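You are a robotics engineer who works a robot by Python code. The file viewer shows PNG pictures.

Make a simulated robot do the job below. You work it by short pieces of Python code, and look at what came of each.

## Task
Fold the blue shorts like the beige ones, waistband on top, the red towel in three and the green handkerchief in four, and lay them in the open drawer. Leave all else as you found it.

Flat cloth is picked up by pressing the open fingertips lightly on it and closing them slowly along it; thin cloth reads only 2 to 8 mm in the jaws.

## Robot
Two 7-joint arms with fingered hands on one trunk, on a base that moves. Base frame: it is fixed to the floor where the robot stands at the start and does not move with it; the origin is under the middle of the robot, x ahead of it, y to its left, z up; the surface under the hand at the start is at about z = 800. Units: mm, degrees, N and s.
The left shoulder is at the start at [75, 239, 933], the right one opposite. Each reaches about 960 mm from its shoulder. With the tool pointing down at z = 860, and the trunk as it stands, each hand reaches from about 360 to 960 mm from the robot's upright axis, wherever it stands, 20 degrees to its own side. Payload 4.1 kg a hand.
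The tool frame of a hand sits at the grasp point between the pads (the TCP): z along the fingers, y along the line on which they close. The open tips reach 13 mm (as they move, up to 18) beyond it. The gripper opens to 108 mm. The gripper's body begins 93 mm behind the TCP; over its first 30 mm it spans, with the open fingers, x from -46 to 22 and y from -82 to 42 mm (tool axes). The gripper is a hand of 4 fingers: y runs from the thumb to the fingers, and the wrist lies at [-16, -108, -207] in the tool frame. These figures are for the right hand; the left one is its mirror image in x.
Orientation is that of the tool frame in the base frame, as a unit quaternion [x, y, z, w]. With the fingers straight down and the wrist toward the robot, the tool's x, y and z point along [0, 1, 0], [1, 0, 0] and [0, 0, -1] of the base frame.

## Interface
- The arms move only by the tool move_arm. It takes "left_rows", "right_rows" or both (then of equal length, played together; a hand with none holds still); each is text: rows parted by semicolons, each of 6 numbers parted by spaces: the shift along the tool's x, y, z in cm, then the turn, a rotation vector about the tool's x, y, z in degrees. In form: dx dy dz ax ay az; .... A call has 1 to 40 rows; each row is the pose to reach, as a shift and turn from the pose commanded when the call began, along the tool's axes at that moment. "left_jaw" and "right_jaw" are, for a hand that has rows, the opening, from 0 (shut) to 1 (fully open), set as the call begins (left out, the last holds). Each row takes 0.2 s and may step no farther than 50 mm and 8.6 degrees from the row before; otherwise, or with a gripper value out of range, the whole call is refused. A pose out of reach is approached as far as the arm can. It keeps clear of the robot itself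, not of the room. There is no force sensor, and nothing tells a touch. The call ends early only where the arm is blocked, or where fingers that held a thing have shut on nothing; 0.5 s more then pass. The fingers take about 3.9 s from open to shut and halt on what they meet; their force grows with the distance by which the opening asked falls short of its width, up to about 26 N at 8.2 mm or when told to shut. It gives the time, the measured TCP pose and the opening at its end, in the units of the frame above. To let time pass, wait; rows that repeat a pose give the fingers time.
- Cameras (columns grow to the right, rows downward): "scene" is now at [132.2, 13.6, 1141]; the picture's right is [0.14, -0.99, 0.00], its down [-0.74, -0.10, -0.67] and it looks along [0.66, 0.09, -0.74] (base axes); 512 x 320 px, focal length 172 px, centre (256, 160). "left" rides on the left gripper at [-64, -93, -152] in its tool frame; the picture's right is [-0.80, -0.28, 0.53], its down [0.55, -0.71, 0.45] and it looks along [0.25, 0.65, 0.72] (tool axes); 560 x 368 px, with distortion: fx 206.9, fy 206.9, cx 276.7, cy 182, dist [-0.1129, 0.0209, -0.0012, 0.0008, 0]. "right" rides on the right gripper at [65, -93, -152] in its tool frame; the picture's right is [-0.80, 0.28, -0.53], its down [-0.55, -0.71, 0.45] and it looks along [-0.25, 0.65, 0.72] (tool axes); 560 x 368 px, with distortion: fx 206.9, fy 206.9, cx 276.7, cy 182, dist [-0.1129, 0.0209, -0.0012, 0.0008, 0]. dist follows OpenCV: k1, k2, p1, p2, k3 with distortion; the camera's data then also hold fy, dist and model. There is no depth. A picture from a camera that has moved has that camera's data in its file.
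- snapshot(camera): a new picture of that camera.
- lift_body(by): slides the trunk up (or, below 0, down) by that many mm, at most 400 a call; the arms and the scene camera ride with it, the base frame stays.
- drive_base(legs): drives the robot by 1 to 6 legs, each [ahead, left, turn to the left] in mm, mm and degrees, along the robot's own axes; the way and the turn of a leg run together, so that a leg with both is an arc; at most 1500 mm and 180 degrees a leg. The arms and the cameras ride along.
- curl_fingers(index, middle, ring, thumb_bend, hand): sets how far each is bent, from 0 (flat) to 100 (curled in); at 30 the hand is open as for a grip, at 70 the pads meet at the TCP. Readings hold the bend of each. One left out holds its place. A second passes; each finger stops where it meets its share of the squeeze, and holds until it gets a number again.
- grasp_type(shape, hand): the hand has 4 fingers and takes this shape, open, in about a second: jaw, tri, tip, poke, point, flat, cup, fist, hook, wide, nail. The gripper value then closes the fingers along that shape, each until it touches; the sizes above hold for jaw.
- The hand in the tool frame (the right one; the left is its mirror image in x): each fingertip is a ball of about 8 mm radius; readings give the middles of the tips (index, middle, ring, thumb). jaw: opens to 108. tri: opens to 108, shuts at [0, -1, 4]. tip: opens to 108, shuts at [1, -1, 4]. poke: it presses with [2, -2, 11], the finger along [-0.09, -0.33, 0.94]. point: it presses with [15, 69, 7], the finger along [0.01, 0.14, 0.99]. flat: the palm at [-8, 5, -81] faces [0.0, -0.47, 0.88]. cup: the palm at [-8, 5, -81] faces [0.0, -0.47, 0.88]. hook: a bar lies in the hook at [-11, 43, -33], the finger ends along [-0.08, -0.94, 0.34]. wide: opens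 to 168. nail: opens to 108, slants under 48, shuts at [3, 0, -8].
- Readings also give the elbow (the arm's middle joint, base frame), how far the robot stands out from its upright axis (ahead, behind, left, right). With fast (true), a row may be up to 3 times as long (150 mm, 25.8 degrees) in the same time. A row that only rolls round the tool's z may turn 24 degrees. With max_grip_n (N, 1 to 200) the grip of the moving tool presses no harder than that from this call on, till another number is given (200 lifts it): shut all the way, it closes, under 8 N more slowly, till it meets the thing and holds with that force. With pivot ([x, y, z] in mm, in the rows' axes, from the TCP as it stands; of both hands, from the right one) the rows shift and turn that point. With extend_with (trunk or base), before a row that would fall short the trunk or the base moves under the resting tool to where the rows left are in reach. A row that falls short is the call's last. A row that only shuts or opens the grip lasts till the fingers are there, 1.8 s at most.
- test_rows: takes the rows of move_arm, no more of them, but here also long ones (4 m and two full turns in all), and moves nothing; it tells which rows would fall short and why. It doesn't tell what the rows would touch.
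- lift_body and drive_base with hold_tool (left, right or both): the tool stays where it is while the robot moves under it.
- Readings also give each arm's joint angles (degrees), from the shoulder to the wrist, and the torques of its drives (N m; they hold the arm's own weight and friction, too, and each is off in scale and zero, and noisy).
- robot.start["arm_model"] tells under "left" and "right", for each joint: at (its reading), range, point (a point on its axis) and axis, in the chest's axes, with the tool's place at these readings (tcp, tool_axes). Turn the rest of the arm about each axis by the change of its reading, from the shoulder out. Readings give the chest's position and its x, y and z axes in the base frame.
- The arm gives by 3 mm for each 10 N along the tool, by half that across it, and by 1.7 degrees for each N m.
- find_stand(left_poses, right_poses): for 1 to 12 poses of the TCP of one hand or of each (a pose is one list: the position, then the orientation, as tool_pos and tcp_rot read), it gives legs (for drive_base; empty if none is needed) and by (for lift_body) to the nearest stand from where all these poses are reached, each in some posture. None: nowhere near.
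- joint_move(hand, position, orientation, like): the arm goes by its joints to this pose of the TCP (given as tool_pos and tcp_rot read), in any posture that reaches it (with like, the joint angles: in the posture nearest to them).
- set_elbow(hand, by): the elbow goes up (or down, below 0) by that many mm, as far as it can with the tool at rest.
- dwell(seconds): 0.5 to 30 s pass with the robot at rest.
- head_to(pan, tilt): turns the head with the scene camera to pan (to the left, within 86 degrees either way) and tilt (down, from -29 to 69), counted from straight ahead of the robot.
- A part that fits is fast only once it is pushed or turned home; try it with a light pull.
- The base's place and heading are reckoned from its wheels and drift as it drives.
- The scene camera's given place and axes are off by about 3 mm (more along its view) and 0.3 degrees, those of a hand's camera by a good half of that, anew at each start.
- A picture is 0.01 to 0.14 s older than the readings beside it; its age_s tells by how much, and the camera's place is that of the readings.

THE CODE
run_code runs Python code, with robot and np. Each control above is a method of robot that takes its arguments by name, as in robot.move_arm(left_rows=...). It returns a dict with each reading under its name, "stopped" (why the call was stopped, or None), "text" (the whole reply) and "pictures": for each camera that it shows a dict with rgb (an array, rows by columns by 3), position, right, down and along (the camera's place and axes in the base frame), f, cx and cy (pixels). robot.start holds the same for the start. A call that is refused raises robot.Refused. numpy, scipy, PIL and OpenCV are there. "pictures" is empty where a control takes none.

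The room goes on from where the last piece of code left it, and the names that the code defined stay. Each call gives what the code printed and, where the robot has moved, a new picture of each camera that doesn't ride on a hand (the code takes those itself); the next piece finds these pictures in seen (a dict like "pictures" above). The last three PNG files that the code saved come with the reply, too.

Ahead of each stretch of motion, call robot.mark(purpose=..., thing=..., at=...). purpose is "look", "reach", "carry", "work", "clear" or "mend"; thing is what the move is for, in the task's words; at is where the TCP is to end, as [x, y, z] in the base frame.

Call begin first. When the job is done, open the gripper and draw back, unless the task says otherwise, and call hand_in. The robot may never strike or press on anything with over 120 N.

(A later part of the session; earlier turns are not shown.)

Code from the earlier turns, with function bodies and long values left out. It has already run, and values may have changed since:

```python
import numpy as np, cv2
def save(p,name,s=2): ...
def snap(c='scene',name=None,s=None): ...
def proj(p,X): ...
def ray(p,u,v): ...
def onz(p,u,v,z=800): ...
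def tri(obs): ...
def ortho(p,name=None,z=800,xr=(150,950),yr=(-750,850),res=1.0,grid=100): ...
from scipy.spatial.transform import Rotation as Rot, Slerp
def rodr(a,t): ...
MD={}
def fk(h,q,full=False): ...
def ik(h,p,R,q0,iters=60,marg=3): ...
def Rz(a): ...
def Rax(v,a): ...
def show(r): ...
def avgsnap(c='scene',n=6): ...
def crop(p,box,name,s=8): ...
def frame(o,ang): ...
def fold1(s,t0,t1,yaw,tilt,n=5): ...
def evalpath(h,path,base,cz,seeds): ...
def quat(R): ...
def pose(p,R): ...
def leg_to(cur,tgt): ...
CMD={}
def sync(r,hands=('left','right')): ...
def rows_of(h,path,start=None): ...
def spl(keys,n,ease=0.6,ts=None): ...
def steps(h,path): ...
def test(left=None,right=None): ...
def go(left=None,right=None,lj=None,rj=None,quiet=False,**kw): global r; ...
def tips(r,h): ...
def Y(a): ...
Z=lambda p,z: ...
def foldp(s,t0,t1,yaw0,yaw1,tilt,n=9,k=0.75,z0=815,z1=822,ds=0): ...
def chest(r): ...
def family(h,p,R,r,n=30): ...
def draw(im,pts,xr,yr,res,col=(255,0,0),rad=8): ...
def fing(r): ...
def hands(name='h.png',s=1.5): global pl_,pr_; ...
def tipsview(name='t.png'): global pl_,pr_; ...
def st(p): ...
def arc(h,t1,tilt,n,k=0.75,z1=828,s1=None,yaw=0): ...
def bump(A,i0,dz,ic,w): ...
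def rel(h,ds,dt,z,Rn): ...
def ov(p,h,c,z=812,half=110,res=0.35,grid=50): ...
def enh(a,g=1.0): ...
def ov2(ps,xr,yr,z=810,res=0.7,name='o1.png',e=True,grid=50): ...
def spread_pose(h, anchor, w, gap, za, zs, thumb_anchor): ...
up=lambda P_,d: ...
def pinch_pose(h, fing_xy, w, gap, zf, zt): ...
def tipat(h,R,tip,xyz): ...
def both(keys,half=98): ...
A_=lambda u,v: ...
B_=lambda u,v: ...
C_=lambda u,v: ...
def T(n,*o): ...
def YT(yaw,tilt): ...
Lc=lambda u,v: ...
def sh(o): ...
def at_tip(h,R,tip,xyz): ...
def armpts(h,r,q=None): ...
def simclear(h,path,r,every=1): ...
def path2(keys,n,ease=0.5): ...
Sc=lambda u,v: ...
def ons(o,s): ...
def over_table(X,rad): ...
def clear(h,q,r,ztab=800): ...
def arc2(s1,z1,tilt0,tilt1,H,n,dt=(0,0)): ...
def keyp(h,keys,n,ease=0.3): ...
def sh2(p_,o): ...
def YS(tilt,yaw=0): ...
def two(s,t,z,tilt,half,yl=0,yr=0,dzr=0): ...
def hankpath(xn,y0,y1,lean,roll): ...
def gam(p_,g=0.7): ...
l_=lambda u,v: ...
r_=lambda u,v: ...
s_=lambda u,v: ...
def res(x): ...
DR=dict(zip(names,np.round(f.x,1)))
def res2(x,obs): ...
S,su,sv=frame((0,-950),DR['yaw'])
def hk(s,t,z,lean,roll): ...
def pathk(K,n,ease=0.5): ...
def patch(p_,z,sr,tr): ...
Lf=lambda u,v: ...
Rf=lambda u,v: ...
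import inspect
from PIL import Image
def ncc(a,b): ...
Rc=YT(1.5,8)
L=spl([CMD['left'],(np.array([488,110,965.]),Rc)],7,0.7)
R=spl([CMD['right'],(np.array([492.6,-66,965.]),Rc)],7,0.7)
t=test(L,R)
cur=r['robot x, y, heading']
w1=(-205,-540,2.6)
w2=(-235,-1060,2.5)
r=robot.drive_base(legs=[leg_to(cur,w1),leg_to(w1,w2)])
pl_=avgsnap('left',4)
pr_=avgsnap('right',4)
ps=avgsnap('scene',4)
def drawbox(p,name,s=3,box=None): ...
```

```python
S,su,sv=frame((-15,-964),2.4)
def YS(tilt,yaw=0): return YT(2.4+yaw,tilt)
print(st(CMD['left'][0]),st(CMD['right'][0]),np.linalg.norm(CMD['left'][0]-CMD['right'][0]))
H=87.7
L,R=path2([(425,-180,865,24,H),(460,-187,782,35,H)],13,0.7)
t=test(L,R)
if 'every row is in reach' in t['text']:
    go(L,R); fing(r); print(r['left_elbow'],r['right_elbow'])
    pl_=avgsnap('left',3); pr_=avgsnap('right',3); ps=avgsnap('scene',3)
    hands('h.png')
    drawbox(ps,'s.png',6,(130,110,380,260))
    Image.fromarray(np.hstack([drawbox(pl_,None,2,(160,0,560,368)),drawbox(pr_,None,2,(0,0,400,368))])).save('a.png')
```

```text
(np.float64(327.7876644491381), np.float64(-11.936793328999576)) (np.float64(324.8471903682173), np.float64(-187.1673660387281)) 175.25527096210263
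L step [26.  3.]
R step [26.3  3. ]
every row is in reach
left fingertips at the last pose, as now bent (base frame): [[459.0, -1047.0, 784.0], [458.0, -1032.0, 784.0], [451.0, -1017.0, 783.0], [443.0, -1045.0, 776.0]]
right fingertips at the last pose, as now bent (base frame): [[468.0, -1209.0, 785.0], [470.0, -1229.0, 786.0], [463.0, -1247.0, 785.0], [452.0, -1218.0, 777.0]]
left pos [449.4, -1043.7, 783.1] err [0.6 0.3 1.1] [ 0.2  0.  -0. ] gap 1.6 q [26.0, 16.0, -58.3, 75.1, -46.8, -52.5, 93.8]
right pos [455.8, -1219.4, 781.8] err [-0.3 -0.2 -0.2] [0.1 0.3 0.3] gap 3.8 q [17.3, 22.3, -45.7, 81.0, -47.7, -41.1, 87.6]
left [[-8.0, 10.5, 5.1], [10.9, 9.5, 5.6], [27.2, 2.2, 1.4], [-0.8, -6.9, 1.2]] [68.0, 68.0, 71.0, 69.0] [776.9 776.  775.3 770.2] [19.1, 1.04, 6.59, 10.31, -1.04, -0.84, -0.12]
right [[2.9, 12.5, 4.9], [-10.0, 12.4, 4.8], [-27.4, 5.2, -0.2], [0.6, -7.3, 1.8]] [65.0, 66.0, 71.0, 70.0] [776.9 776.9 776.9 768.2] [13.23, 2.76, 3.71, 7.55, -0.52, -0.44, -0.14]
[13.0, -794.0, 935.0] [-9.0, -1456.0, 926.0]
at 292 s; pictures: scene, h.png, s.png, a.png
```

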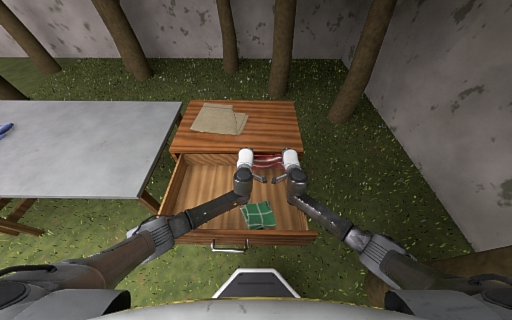

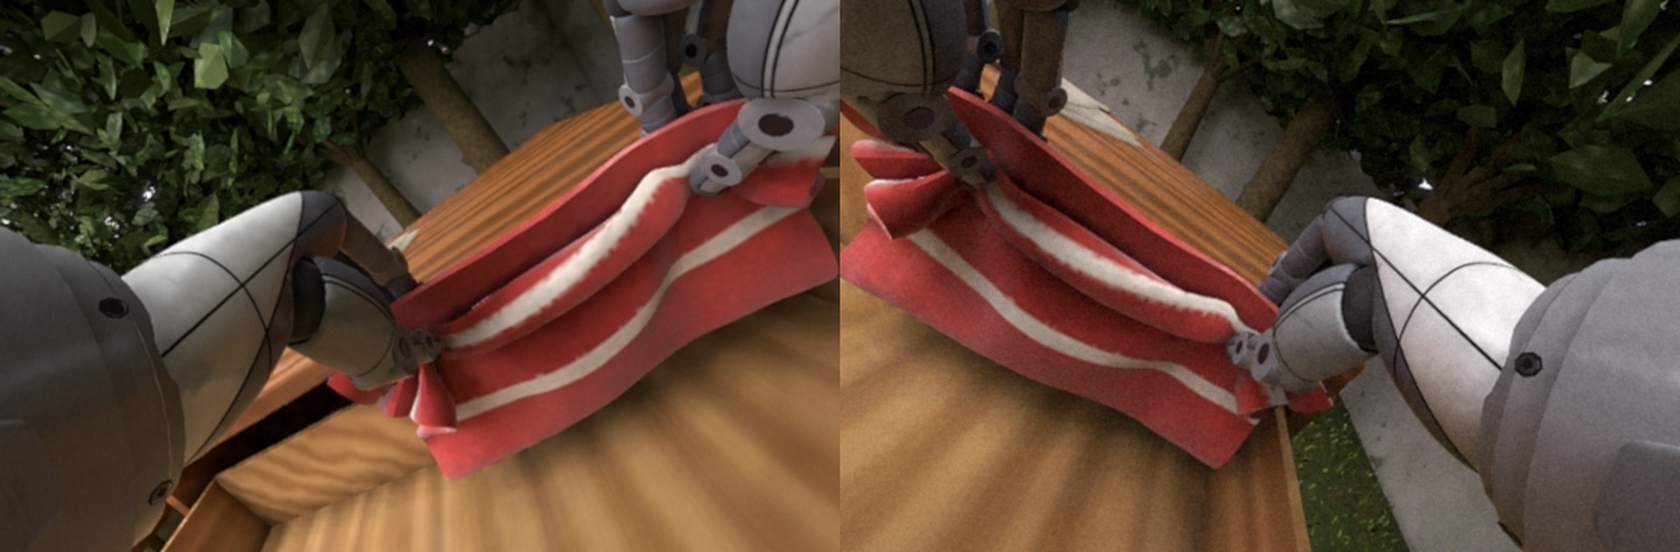

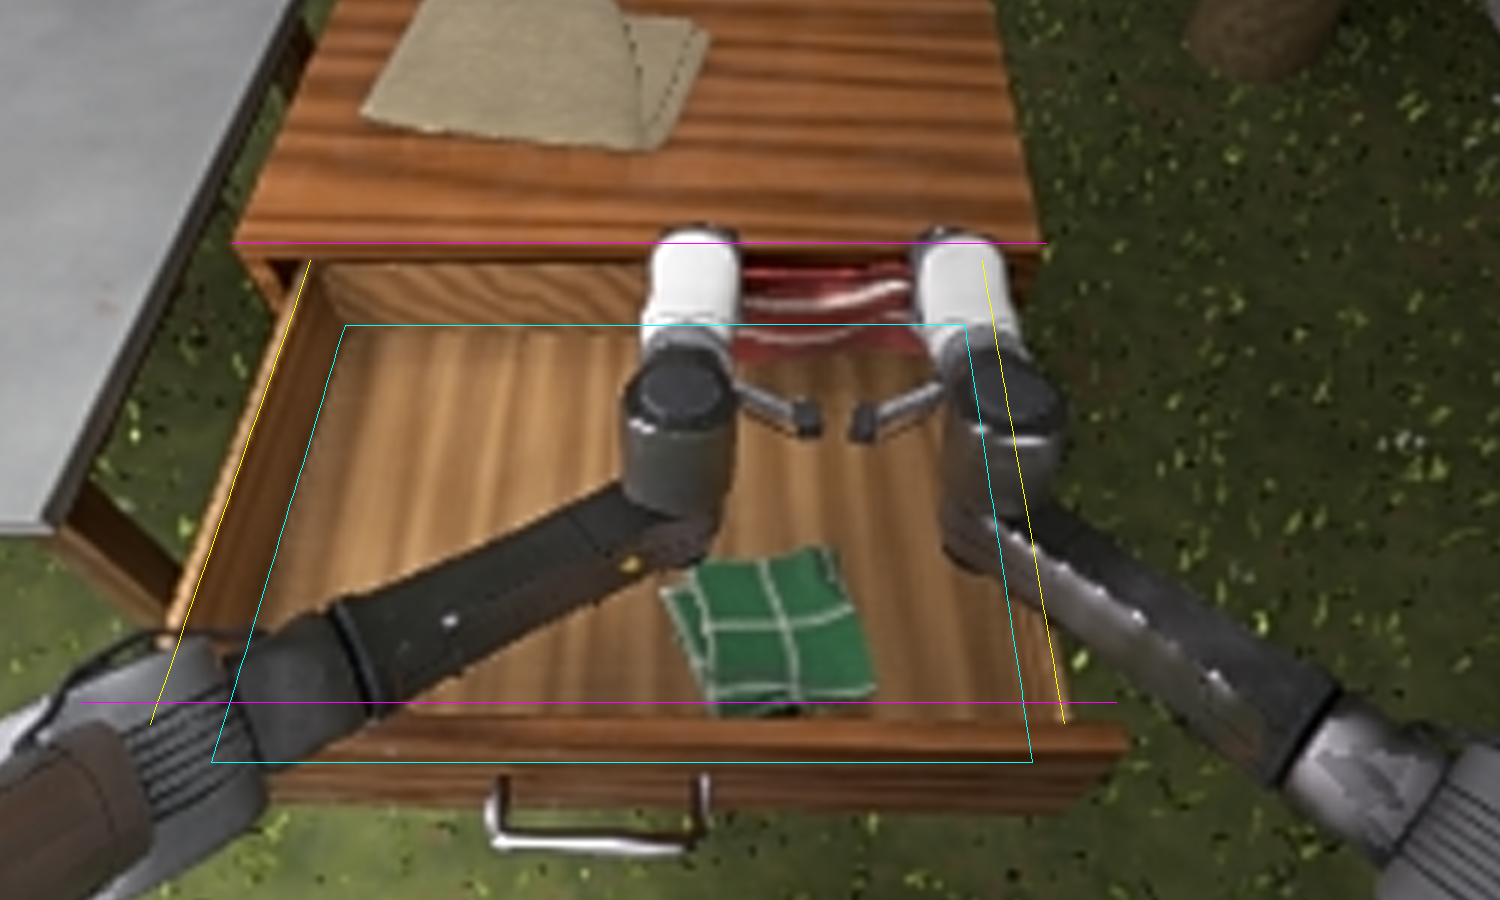

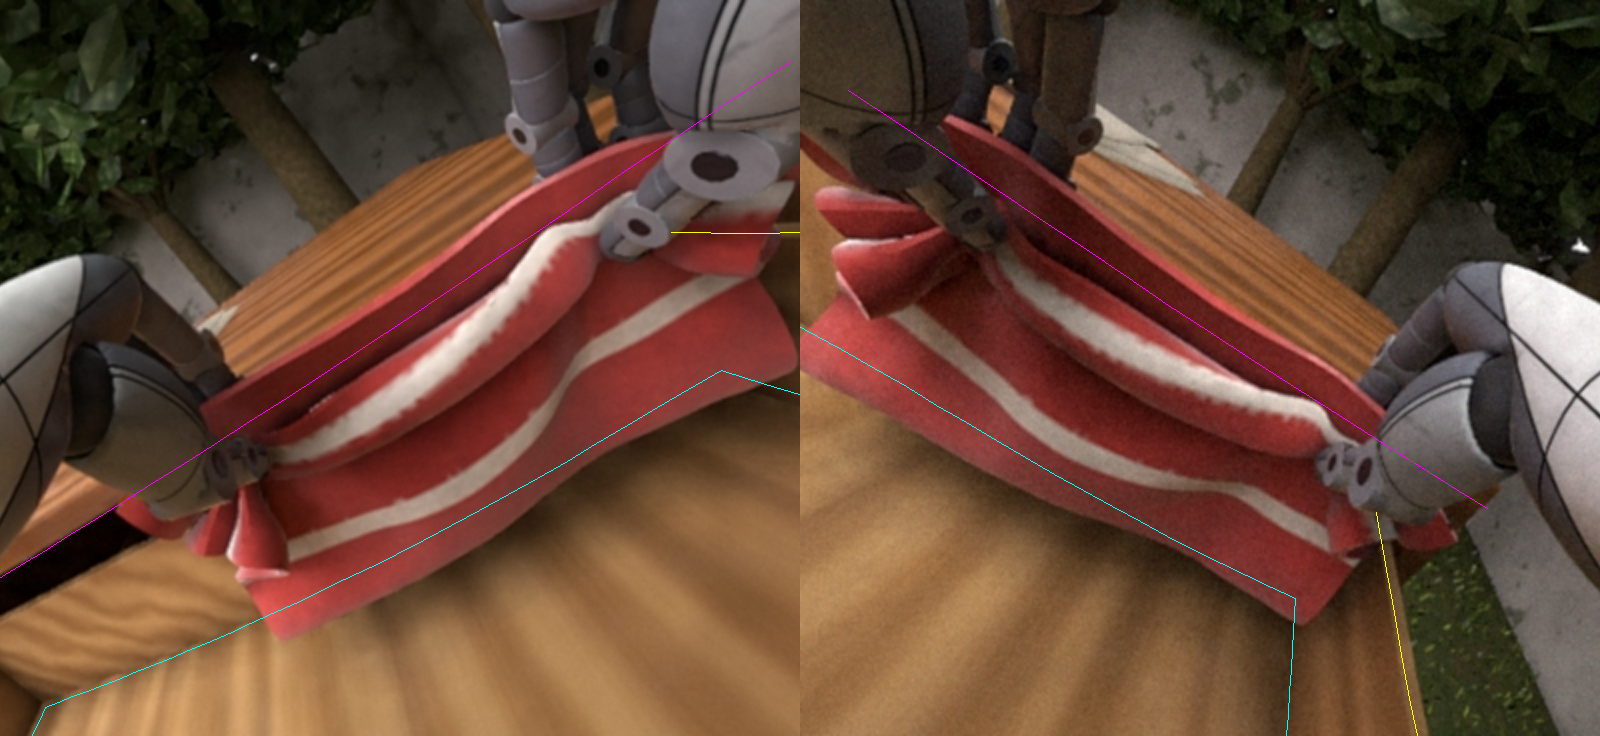

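```python
X=T('bl',Lf(447,478),Rf(842,310)); print(st(X)); X=T('br',Lf(838,280),Rf(1218,468)); print(st(X))
X=T('stripe mid',Lf(660,295),Rf(1150,362)); print(st(X))
```

```text
bl [ 497. -950.  599.] 12.5
(np.float64(512.1673655667067), np.float64(-7.075267151204323))
br [  479. -1281.   651.] 2.5
(np.float64(479.8690300844287), np.float64(-336.96866882520527))
stripe mid [  489. -1183.   702.] 2.6
(np.float64(494.4674750367813), np.float64(-240.02923159840356))
at 292 s; pictures: none, as the robot has not moved
```

```python
def drclear(h,q,r):
    pts,axs=armpts(h,r,q)
    a5,a6=axs[4],axs[5]; A=np.array([a5,-a6]).T; t_=np.linalg.lstsq(A,pts[5]-pts[4],rcond=None)[0]; fe=pts[4]+t_[0]*a5
    segs={'elbow':(pts[3],pts[4],70),'fore':(pts[4],fe,45),'wr':(fe,pts[5],48),'w7':(pts[5],pts[6],42)}
    boxes={'panel':((88,112),(-385,320),(560,767)),'lw':((112,535),(287,302),(600,718)),'rw':((112,535),(-367,-352),(600,718)),'top':((507,950),(-400,335),(745,777)),'table':((215,950),(385,2000),(770,800))}
    out={}
    for k,(a,b,rad) in segs.items():
        P=np.linspace(a,b,15); d=P-S(0,0,0); Q=np.c_[d@su,d@sv,P[:,2]]
        best=(1e9,'')
        for n,bx in boxes.items():
            lo=np.array([x[0] for x in bx]); hi=np.array([x[1] for x in bx])
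            dd=np.linalg.norm(np.maximum(0,np.maximum(lo-Q,Q-hi)),axis=1).min()-rad
            if dd<best[0]: best=(round(dd),n)
        out[k]=best
    return out,[np.round([*st(x),x[2]]).astype(int).tolist() for x in (pts[3],fe,pts[5],pts[6])]
def simdr(h,path,r,every=3):
    o,C=chest(r); q=np.array(r[h+'_joint angles'])
    print(h,'now',drclear(h,q,r))
    for i,(p_,R_) in enumerate(path):
        q,e=ik(h,C.T@(p_-o),C.T@R_,q,iters=30)
        if i%every==every-1 or i==len(path)-1: print(i,drclear(h,q,r),round(e,1))
L,R=path2([(458,-185,738,33,H),(425,-184,682,24,H),(376,-184,646,14,H)],12,0.5)
simdr('left',L,r); simdr('right',R,r); t=test(L,R)
```

```text
left now ({'elbow': (48, 'panel'), 'fore': (61, 'panel'), 'wr': (88, 'panel'), 'w7': (146, 'panel')}, [[36, 167, 936], [232, -79, 831], [251, -84, 893], [304, -84, 876]])
2 ({'elbow': (36, 'panel'), 'fore': (43, 'panel'), 'wr': (77, 'panel'), 'w7': (129, 'panel')}, [[34, 158, 933], [233, -71, 800], [254, -81, 861], [306, -81, 842]]) 0.0
5 ({'elbow': (26, 'panel'), 'fore': (24, 'panel'), 'wr': (62, 'panel'), 'w7': (112, 'panel')}, [[27, 149, 928], [222, -72, 777], [250, -81, 835], [299, -81, 811]]) 0.0
8 ({'elbow': (19, 'panel'), 'fore': (6, 'panel'), 'wr': (39, 'panel'), 'w7': (93, 'panel')}, [[12, 149, 921], [199, -78, 769], [234, -80, 823], [280, -80, 793]]) 0.0
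11 ({'elbow': (19, 'panel'), 'fore': (-4, 'panel'), 'wr': (20, 'panel'), 'w7': (80, 'panel')}, [[1, 153, 917], [180, -84, 770], [221, -80, 821], [264, -80, 786]]) 0.0
right now ({'elbow': (53, 'panel'), 'fore': (48, 'panel'), 'wr': (79, 'rw'), 'w7': (125, 'rw')}, [[-13, -494, 925], [231, -291, 830], [251, -294, 892], [304, -294, 875]])
2 ({'elbow': (39, 'panel'), 'fore': (29, 'panel'), 'wr': (53, 'rw'), 'w7': (97, 'rw')}, [[-13, -479, 921], [233, -292, 799], [254, -289, 861], [306, -289, 842]]) 0.0
5 ({'elbow': (29, 'panel'), 'fore': (11, 'panel'), 'wr': (38, 'rw'), 'w7': (71, 'rw')}, [[-17, -472, 917], [221, -289, 776], [250, -288, 835], [299, -288, 811]]) 0.0
8 ({'elbow': (30, 'panel'), 'fore': (-3, 'panel'), 'wr': (39, 'panel'), 'w7': (57, 'rw')}, [[-28, -475, 914], [199, -280, 769], [234, -288, 823], [280, -288, 793]]) 0.0
11 ({'elbow': (36, 'panel'), 'fore': (-9, 'panel'), 'wr': (21, 'panel'), 'w7': (51, 'rw')}, [[-37, -481, 913], [181, -275, 771], [221, -288, 821], [264, -288, 786]]) 0.0
L step [19.1  2.7]
R step [19.1  2.7]
every row is in reach
left fingertips at the last pose, as now bent (base frame): [[376.0, -1052.0, 644.0], [375.0, -1033.0, 644.0], [366.0, -1017.0, 646.0], [359.0, -1046.0, 643.0]]
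right fingertips at the last pose, as now bent (base frame): [[386.0, -1216.0, 645.0], [386.0, -1229.0, 644.0], [378.0, -1248.0, 648.0], [366.0, -1219.0, 643.0]]
at 292 s; pictures: scene
```

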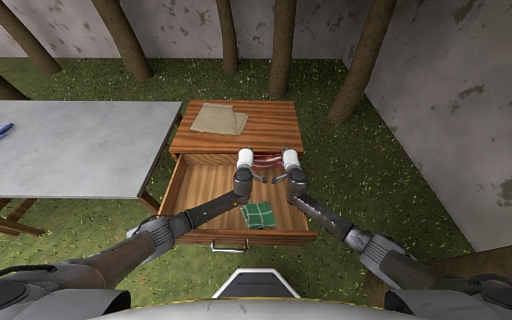

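```python
def raise_elbow(h,q,r,dz):
    o,C=chest(r); p,R_=fk(h,q); z0=armpts(h,r,q)[0][3][2]; q=np.array(q,float)
    for it in range(400):
        pp,RR,pts,axs=fk(h,q,True)
        J=np.vstack([np.cross(axs,pp-pts).T,200*axs.T]); n=np.linalg.svd(J)[2][-1]
        z=armpts(h,r,q)[0][3][2]; z2=armpts(h,r,q+0.5*n)[0][3][2]
        if abs(z2-z)<0.02: break
        if (z2-z)*dz<0: n=-n
        qn=q+1.0*n
        if np.any(qn<MD[h]['rg'][:,0]+3) or np.any(qn>MD[h]['rg'][:,1]-3): break
        q,e=ik0(h,p,R_,qn)
        if abs(armpts(h,r,q)[0][3][2]-z0)>=abs(dz): break
    return q
def ik0(h,p,R,q0,iters=10):
    q=np.array(q0,float)
    for it in range(iters):
        pp,RR,pts,axs=fk(h,q,True); e=np.r_[p-pp,200*Rot.from_matrix(R@RR.T).as_rotvec()]
        if np.linalg.norm(e)<0.05: break
        J=np.vstack([np.cross(axs,pp-pts).T,200*axs.T]); q=q+np.degrees(np.linalg.pinv(J)@e)
    return q,np.linalg.norm(e)
def simdr(h,path,r,every=3,q=None):
    o,C=chest(r); q=np.array(r[h+'_joint angles']) if q is None else q
    print(h,'start',drclear(h,q,r),np.round(q))
    for i,(p_,R_) in enumerate(path):
        q,e=ik(h,C.T@(p_-o),C.T@R_,q,iters=30)
        if i%every==every-1 or i==len(path)-1: print(i,drclear(h,q,r),round(e,1),np.round(q))
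print(MD['left']['rg'].T)
L,R=path2([(459,-185,738,28,H),(425,-184,682,12,H),(378,-184,644,0,H),(340,-184,640,-6,H)],15,0.5)
for h,pa in (('left',L),('right',R)):
    simdr(h,pa,r,5)
    q=raise_elbow(h,np.array(r[h+'_joint angles']),r,120); simdr(h,pa,r,5,q)
```

```text
[[ -66.  -23. -147.    2. -164. -115. -172.]
 [ 170.  147.  147.  144.  164.  115.  172.]]
left start ({'elbow': (48, 'panel'), 'fore': (61, 'panel'), 'wr': (88, 'panel'), 'w7': (146, 'panel')}, [[36, 167, 936], [232, -79, 831], [251, -84, 893], [304, -84, 876]]) [ 26.  16. -58.  75. -47. -52.  94.]
4 ({'elbow': (42, 'panel'), 'fore': (53, 'panel'), 'wr': (87, 'panel'), 'w7': (147, 'panel')}, [[42, 151, 937], [241, -82, 810], [273, -81, 866], [321, -81, 839]]) 0.0 [ 27.  14. -59.  68. -34. -49.  89.]
9 ({'elbow': (41, 'panel'), 'fore': (49, 'panel'), 'wr': (77, 'panel'), 'w7': (143, 'panel')}, [[40, 147, 935], [229, -96, 811], [275, -80, 854], [312, -80, 813]]) 0.0 [ 27.  13. -60.  70. -12. -54.  76.]
14 ({'elbow': (40, 'panel'), 'fore': (46, 'panel'), 'wr': (59, 'panel'), 'w7': (126, 'panel')}, [[25, 158, 929], [202, -103, 826], [254, -80, 857], [282, -80, 810]]) 0.0 [ 24.  14. -61.  77.  -1. -63.  69.]
left start ({'elbow': (161, 'panel'), 'fore': (99, 'panel'), 'wr': (96, 'panel'), 'w7': (146, 'panel')}, [[164, 195, 1058], [235, -47, 842], [251, -84, 893], [304, -84, 876]]) [  53.   26. -102.   80.  -24.  -71.  125.]
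4 ({'elbow': (129, 'panel'), 'fore': (96, 'panel'), 'wr': (93, 'panel'), 'w7': (147, 'panel')}, [[143, 184, 1027], [244, -51, 816], [273, -81, 866], [321, -81, 839]]) 0.0 [ 48.  23. -96.  72. -17. -60. 118.]
9 ({'elbow': (115, 'panel'), 'fore': (80, 'panel'), 'wr': (77, 'panel'), 'w7': (143, 'panel')}, [[134, 181, 1015], [229, -62, 811], [275, -80, 854], [312, -80, 813]]) 0.0 [ 46.  22. -94.  73.   1. -55. 106.]
14 ({'elbow': (108, 'panel'), 'fore': (59, 'panel'), 'wr': (56, 'panel'), 'w7': (126, 'panel')}, [[124, 194, 1009], [199, -71, 824], [254, -80, 857], [282, -80, 810]]) 0.0 [ 44.  24. -92.  80.  12. -59.  98.]
right start ({'elbow': (53, 'panel'), 'fore': (48, 'panel'), 'wr': (79, 'rw'), 'w7': (125, 'rw')}, [[-13, -494, 925], [231, -291, 830], [251, -294, 892], [304, -294, 875]]) [ 17.  22. -46.  81. -48. -41.  88.]
4 ({'elbow': (43, 'panel'), 'fore': (43, 'panel'), 'wr': (70, 'rw'), 'w7': (95, 'rw')}, [[4, -479, 928], [241, -278, 810], [273, -289, 866], [321, -289, 839]]) 0.0 [ 20.  20. -49.  75. -33. -42.  81.]
9 ({'elbow': (46, 'panel'), 'fore': (44, 'panel'), 'wr': (79, 'panel'), 'w7': (73, 'rw')}, [[12, -483, 932], [230, -264, 812], [275, -288, 854], [312, -288, 813]]) 0.0 [ 22.  21. -54.  76. -10. -50.  69.]
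14 ({'elbow': (53, 'panel'), 'fore': (45, 'panel'), 'wr': (62, 'panel'), 'w7': (70, 'rw')}, [[-1, -497, 931], [204, -258, 827], [254, -288, 857], [282, -288, 810]]) 0.0 [ 20.  24. -56.  84.   2. -59.  63.]
right start ({'elbow': (167, 'panel'), 'fore': (78, 'rw'), 'wr': (75, 'rw'), 'w7': (125, 'rw')}, [[114, -557, 1046], [234, -328, 839], [251, -294, 892], [304, -294, 875]]) [ 43.  38. -90.  84. -34. -62. 121.]
4 ({'elbow': (140, 'panel'), 'fore': (58, 'rw'), 'wr': (55, 'rw'), 'w7': (95, 'rw')}, [[109, -535, 1024], [243, -316, 815], [273, -289, 866], [321, -289, 839]]) 0.0 [ 41.  34. -88.  77. -24. -53. 115.]
9 ({'elbow': (131, 'panel'), 'fore': (60, 'rw'), 'wr': (57, 'rw'), 'w7': (73, 'rw')}, [[109, -530, 1021], [228, -303, 811], [275, -288, 854], [312, -288, 813]]) 0.0 [ 41.  33. -90.  78.  -3. -50. 103.]
14 ({'elbow': (133, 'panel'), 'fore': (58, 'panel'), 'wr': (55, 'panel'), 'w7': (70, 'rw')}, [[101, -542, 1022], [198, -294, 824], [254, -288, 857], [282, -288, 810]]) 0.0 [ 40.  35. -90.  86.  10. -54.  96.]
at 292 s; pictures: none, as the robot has not moved
```

```python
L,R=path2([(460,-185,738,28,H),(428,-184,684,13,H),(400,-184,660,6,H)],10,0.5)
t=test(L,R)
go(L,R); 
for h in ('left','right'): print(drclear(h,np.array(r[h+'_joint angles']),r))
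pl_=avgsnap('left',3); pr_=avgsnap('right',3); ps=avgsnap('scene',3)
hands('h.png'); drawbox(ps,'s.png',8,(190,130,340,240))
```

```text
L step [16.3  3.8]
R step [16.3  3.8]
every row is in reach
left fingertips at the last pose, as now bent (base frame): [[400.0, -1051.0, 657.0], [399.0, -1032.0, 656.0], [390.0, -1016.0, 660.0], [382.0, -1045.0, 658.0]]
right fingertips at the last pose, as now bent (base frame): [[410.0, -1215.0, 657.0], [409.0, -1228.0, 657.0], [402.0, -1246.0, 661.0], [390.0, -1218.0, 658.0]]
left pos [388.7, -1043.2, 661.1] err [0.  0.3 1.1] [-0.1 -0.   0. ] gap 1.6 q [25.9, 13.2, -59.6, 71.3, -13.6, -54.9, 75.1]
right pos [395.9, -1219.0, 660.4] err [-0.1 -0.3  0.4] [0.  0.  0.2] gap 3.5 q [21.1, 22.5, -54.3, 78.1, -10.5, -50.2, 69.4]
({'elbow': (39, 'panel'), 'fore': (48, 'panel'), 'wr': (73, 'panel'), 'w7': (140, 'panel')}, [[34, 148, 932], [223, -97, 815], [269, -80, 858], [307, -80, 818]])
({'elbow': (49, 'panel'), 'fore': (44, 'panel'), 'wr': (74, 'panel'), 'w7': (74, 'rw')}, [[8, -490, 933], [224, -267, 815], [269, -290, 856], [307, -290, 816]])
at 294 s; pictures: scene, h.png, s.png
```

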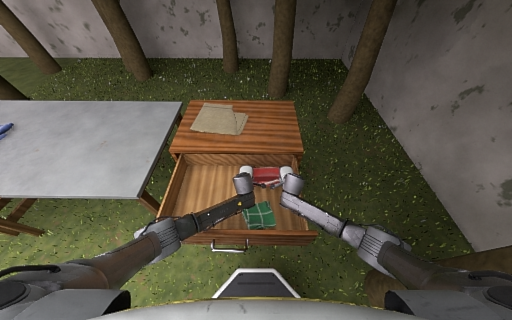

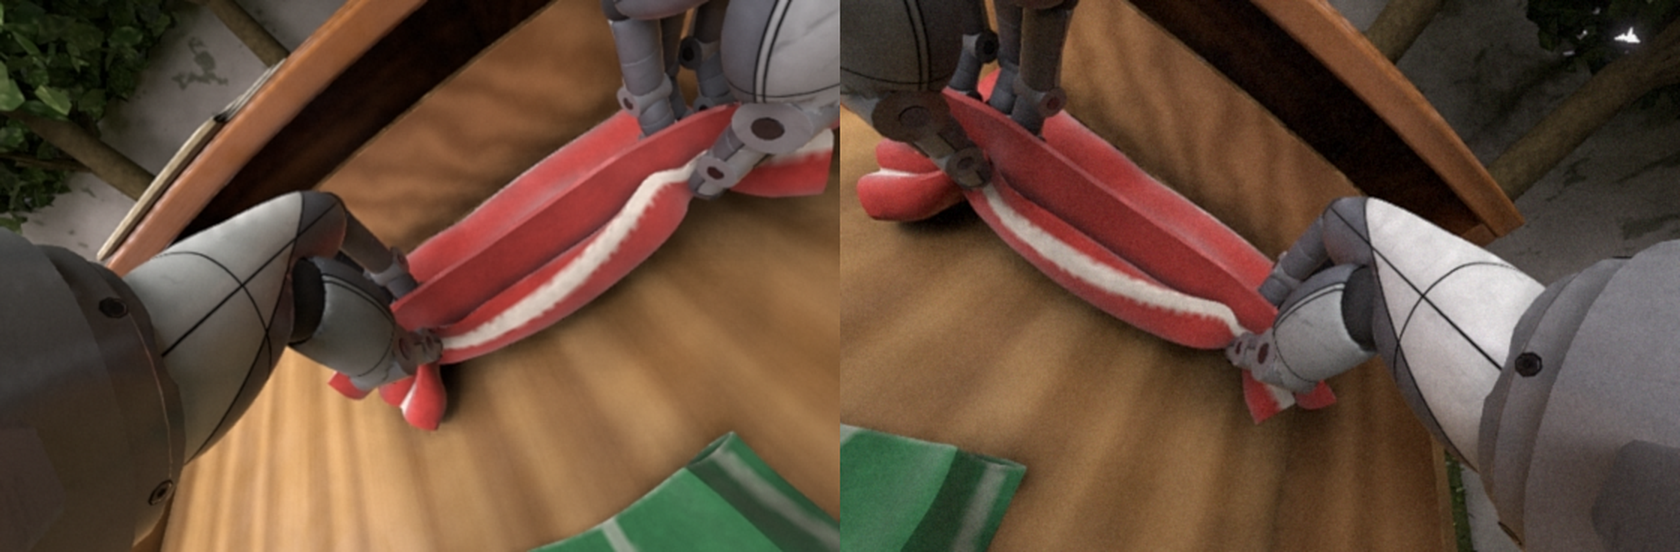

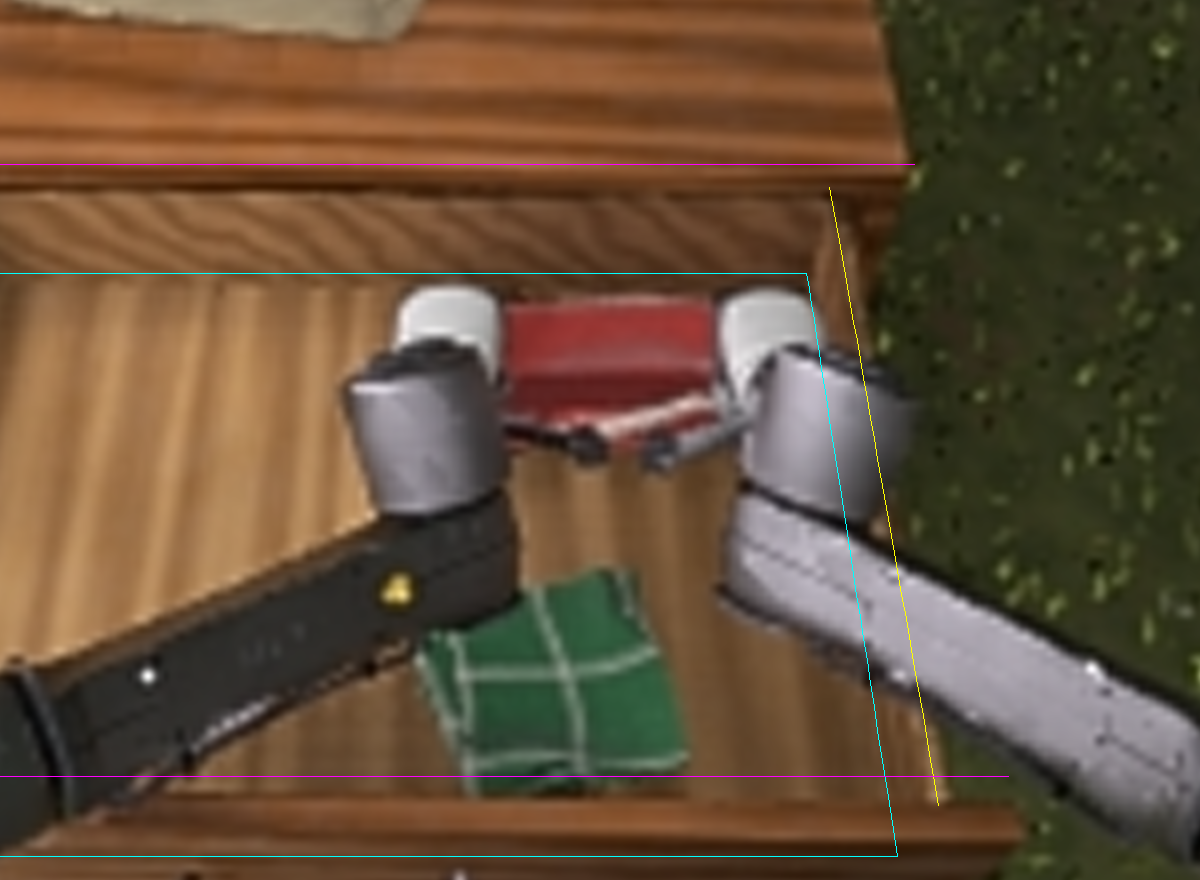

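```python
L,R=path2([(386,-184,645,4,H)],3,0.5)
go(L,R)
L,R=path2([(362,-184,644,2,H),(336,-184,646,-2,H)],8,0.1)
L2=spl([L[-1],two(334,-184,690,-2,H)[0]],4,0.6); R2=spl([R[-1],two(334,-184,690,-2,H)[1]],4,0.6)
t=test(L+L2,R+R2)
robot.mark(purpose='clear',thing='red towel',at=[float(v) for v in L2[-1][0]])
go(L+L2,R+R2,lj=0.38,rj=0.38)
for h in ('left','right'): print(drclear(h,np.array(r[h+'_joint angles']),r))
pl_=avgsnap('left',3); pr_=avgsnap('right',3); ps=avgsnap('scene',3)
hands('h.png'); ov2([pl_,pr_,ps],(260,560),(-1320,-950),z=627,res=0.7,name='o1.png')
```

```text
left pos [375.0, -1044.2, 645.8] err [ 0.3 -0.1  0.8] [-0.1 -0.1  0.2] gap 1.6 q [24.9, 12.6, -59.8, 70.5, -12.8, -54.8, 74.7]
right pos [381.9, -1219.8, 645.0] err [-0.1 -0.5  0. ] [ 0.2  0.  -0. ] gap 3.5 q [20.1, 22.1, -54.6, 77.4, -9.6, -50.2, 69.0]
L step [13.7  1. ]
R step [13.7  1. ]
every row is in reach
left fingertips at the last pose, as now bent (base frame): [[332.0, -1054.0, 686.0], [331.0, -1035.0, 686.0], [324.0, -1019.0, 689.0], [315.0, -1048.0, 688.0]]
right fingertips at the last pose, as now bent (base frame): [[342.0, -1219.0, 686.0], [342.0, -1231.0, 686.0], [335.0, -1249.0, 690.0], [322.0, -1221.0, 688.0]]
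left pos [323.1, -1046.7, 689.9] err [ 0.4 -0.5 -0.1] [ 0.1 -0.1  0.2] gap 42.2 q [22.4, 16.6, -59.7, 88.2, -5.4, -69.8, 69.2]
right pos [330.4, -1220.7, 690.2] err [0.3 0.8 0.2] [-0.1 -0.1  0. ] gap 41.3 q [17.8, 26.6, -54.5, 94.8, -1.9, -65.2, 64.3]
({'elbow': (51, 'panel'), 'fore': (66, 'panel'), 'wr': (73, 'panel'), 'w7': (133, 'panel')}, [[13, 174, 925], [181, -105, 867], [231, -82, 902], [263, -82, 857]])
({'elbow': (73, 'panel'), 'fore': (68, 'panel'), 'wr': (76, 'panel'), 'w7': (111, 'rw')}, [[-14, -518, 933], [183, -260, 868], [231, -288, 902], [263, -288, 857]])
at 299 s; pictures: scene, h.png, o1.png
```

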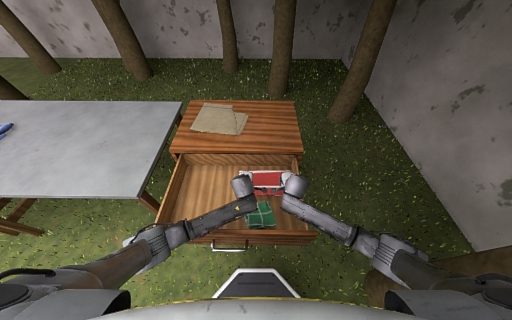

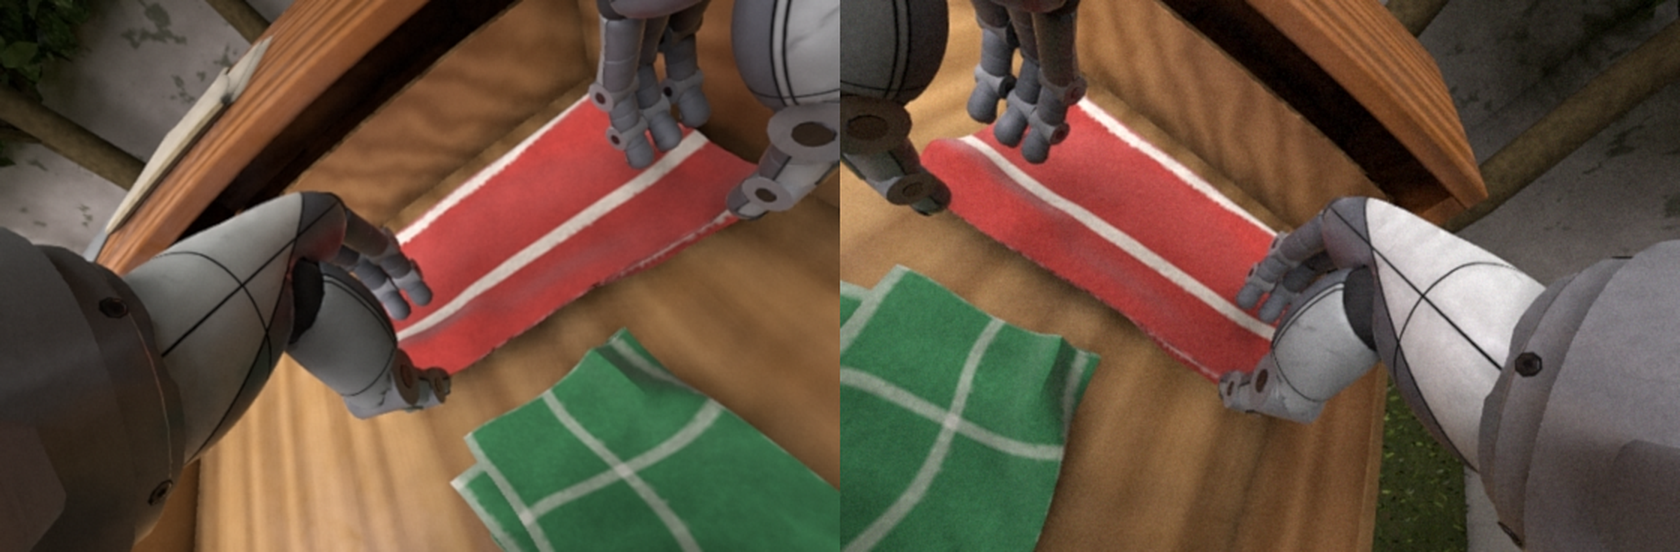

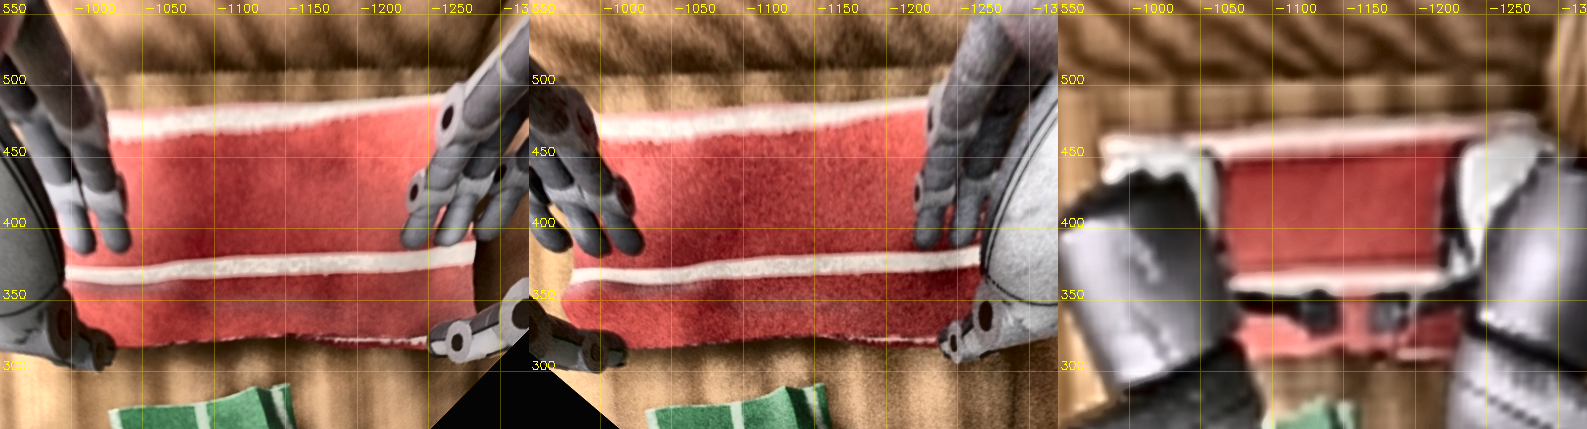

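```python
pT=(pl_,pr_)
Fb,bu,bv=frame(r['robot x, y, heading'][:2],r['robot x, y, heading'][2])
kl=[CMD['left'],(Fb(535,70,800),YT(2.6,0)),(Fb(470,125,890),YT(3.5,3))]
kr=[CMD['right'],(Fb(535,-115,800),YT(2.6,0)),(Fb(470,-71,890),YT(3.5,3))]
L=spl(kl,11,0.6); R=spl(kr,11,0.6)
t=test(L,R)
robot.mark(purpose='reach',thing='blue shorts',at=[355,582,815])
go(L,R,lj=0.52,rj=0.52)
pl_=avgsnap('left',4); pr_=avgsnap('right',4); ps=avgsnap('scene',3)
hands('h.png'); ov2([pl_,pr_],(110,560),(-1330,-940),z=627,res=0.55,name='o1.png')
crop(pT[1],(40,50,300,270),'a.png',5)
```

```text
L step [27.8  0.7]
R step [26.9  0.7]
every row is in reach
left fingertips at the last pose, as now bent (base frame): [[261.0, -969.0, 888.0], [260.0, -950.0, 888.0], [258.0, -933.0, 892.0], [202.0, -962.0, 886.0]]
right fingertips at the last pose, as now bent (base frame): [[268.0, -1147.0, 888.0], [270.0, -1166.0, 888.0], [271.0, -1184.0, 892.0], [212.0, -1162.0, 885.0]]
left pos [231.5, -962.1, 890.1] err [0.2 0.2 0.1] [-0.1  0.1 -0. ] gap 54.7 q [16.9, 30.8, -53.1, 134.6, -4.1, -99.2, 63.5]
right pos [239.5, -1157.6, 890.0] err [-0.7  0.5  0. ] [ 0.1  0.2 -0. ] gap 54.4 q [20.9, 23.7, -57.9, 130.6, -6.3, -102.3, 64.2]
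at 302 s; pictures: scene, h.png, o1.png, a.png
```

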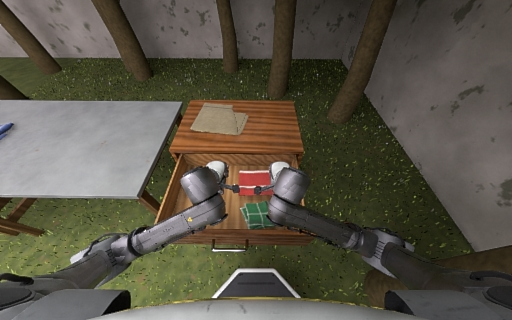

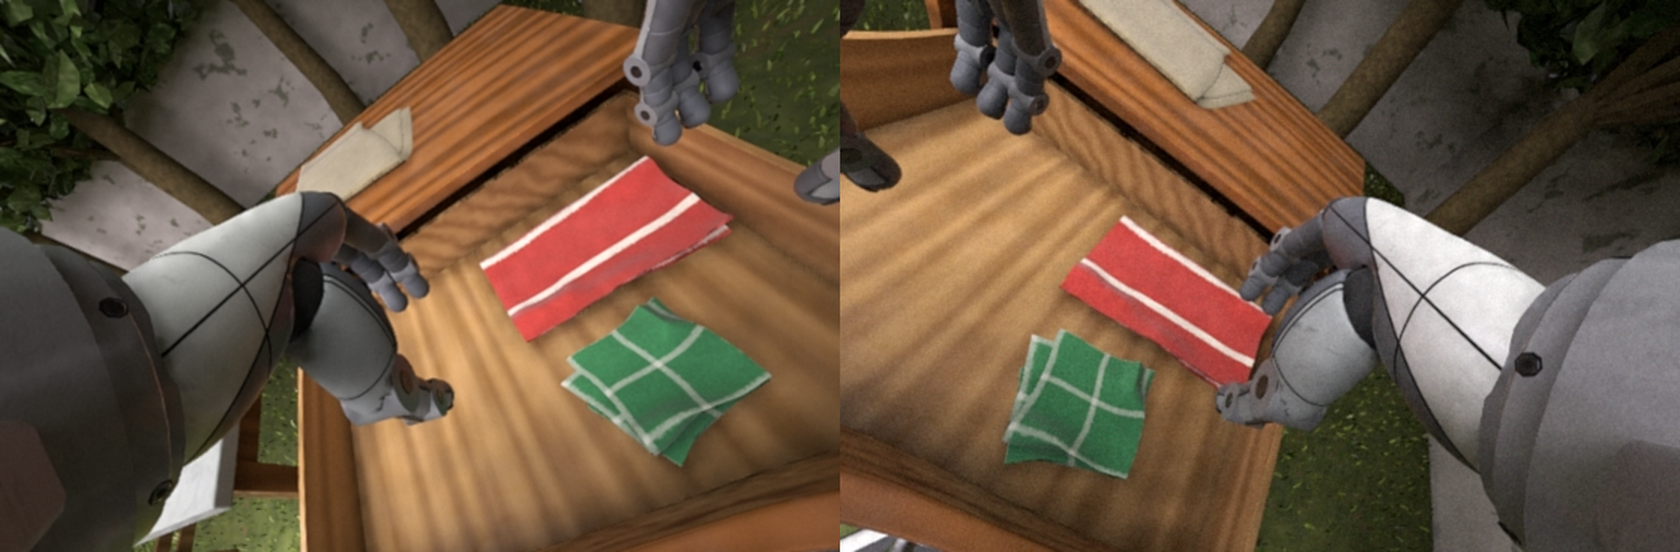

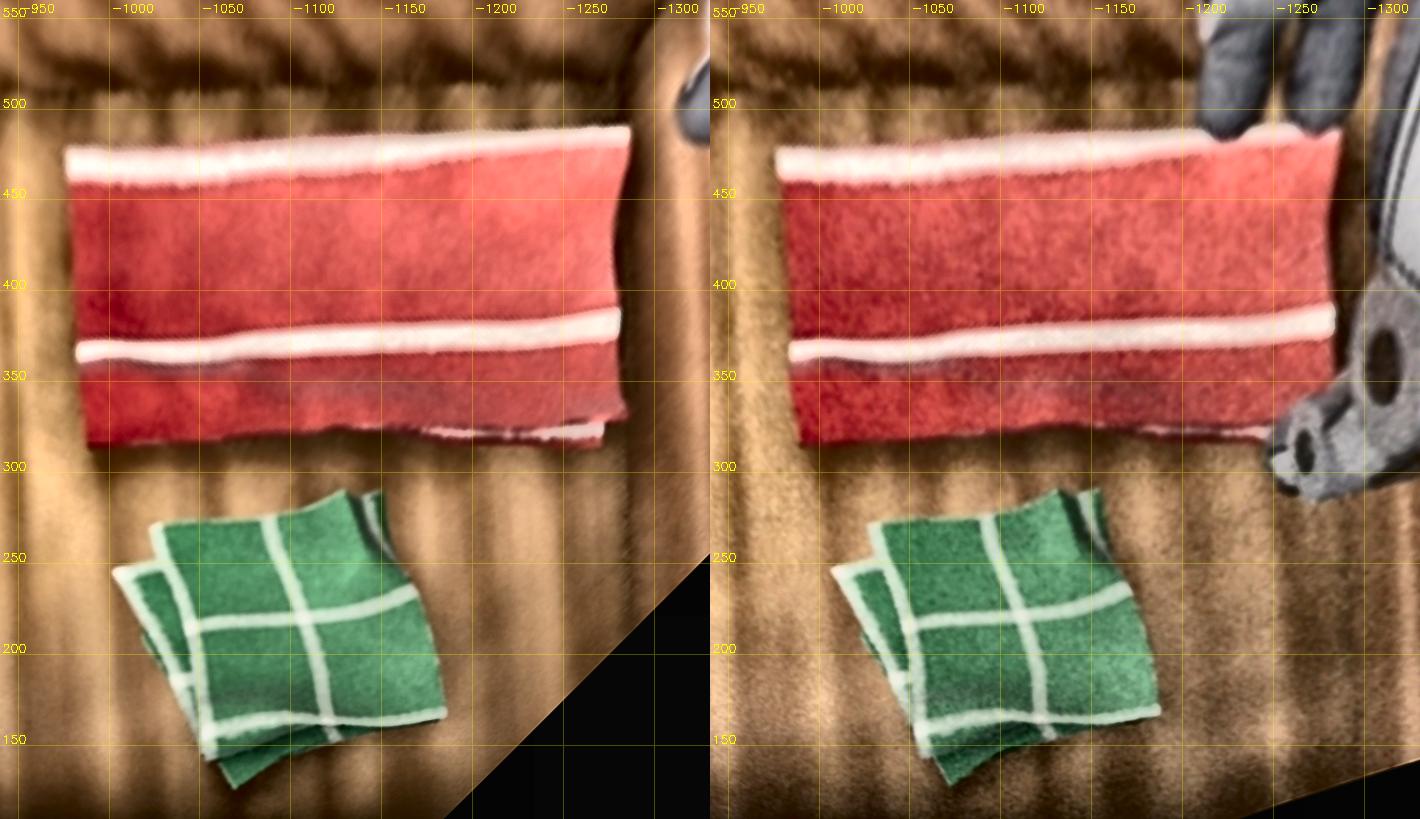

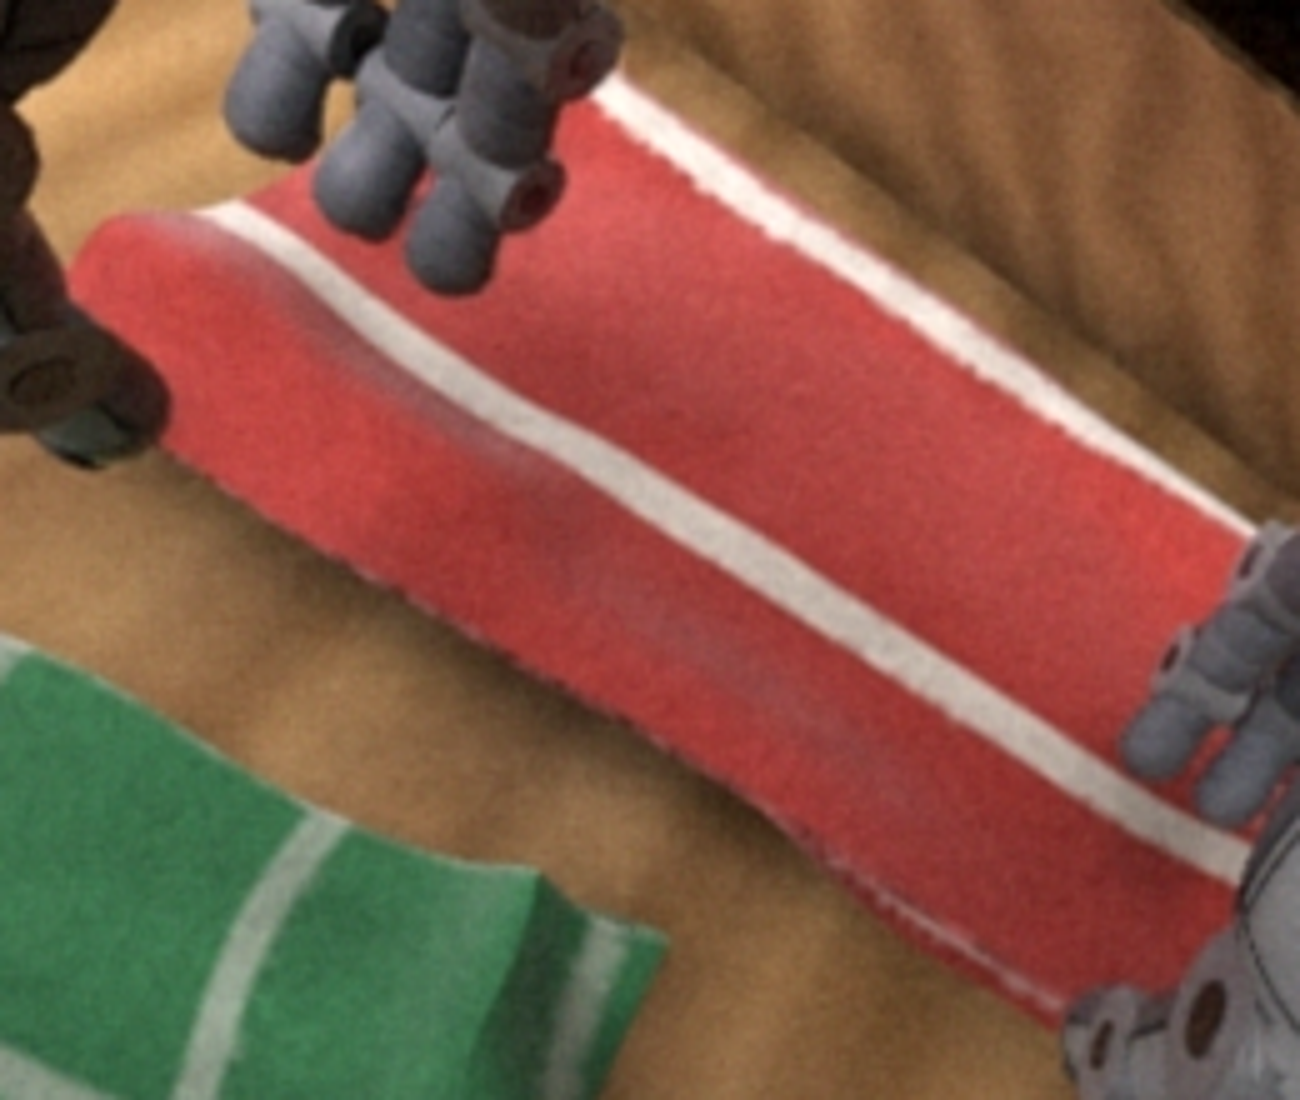

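```python
cur=r['robot x, y, heading']
w1=(-210,-450,3.0); w2=(-135,420,3.5)
r=robot.drive_base(legs=[leg_to(cur,w1),leg_to(w1,w2)]); sync(r); print(r['stopped'],r['robot x, y, heading'],r['left_tool_pos'],r['right_tool_pos'])
pl_=avgsnap('left',5); pr_=avgsnap('right',5); ps=avgsnap('scene',3)
ov2([pl_,pr_],(270,680),(290,710),z=810,res=0.55,name='o1.png')
hands('h.png')
```

```text
None [-149.1, 422.4, 4.4] [310.8, 581.2, 890.3] [325.9, 386.1, 889.8]
at 310 s; pictures: scene, o1.png, h.png
```

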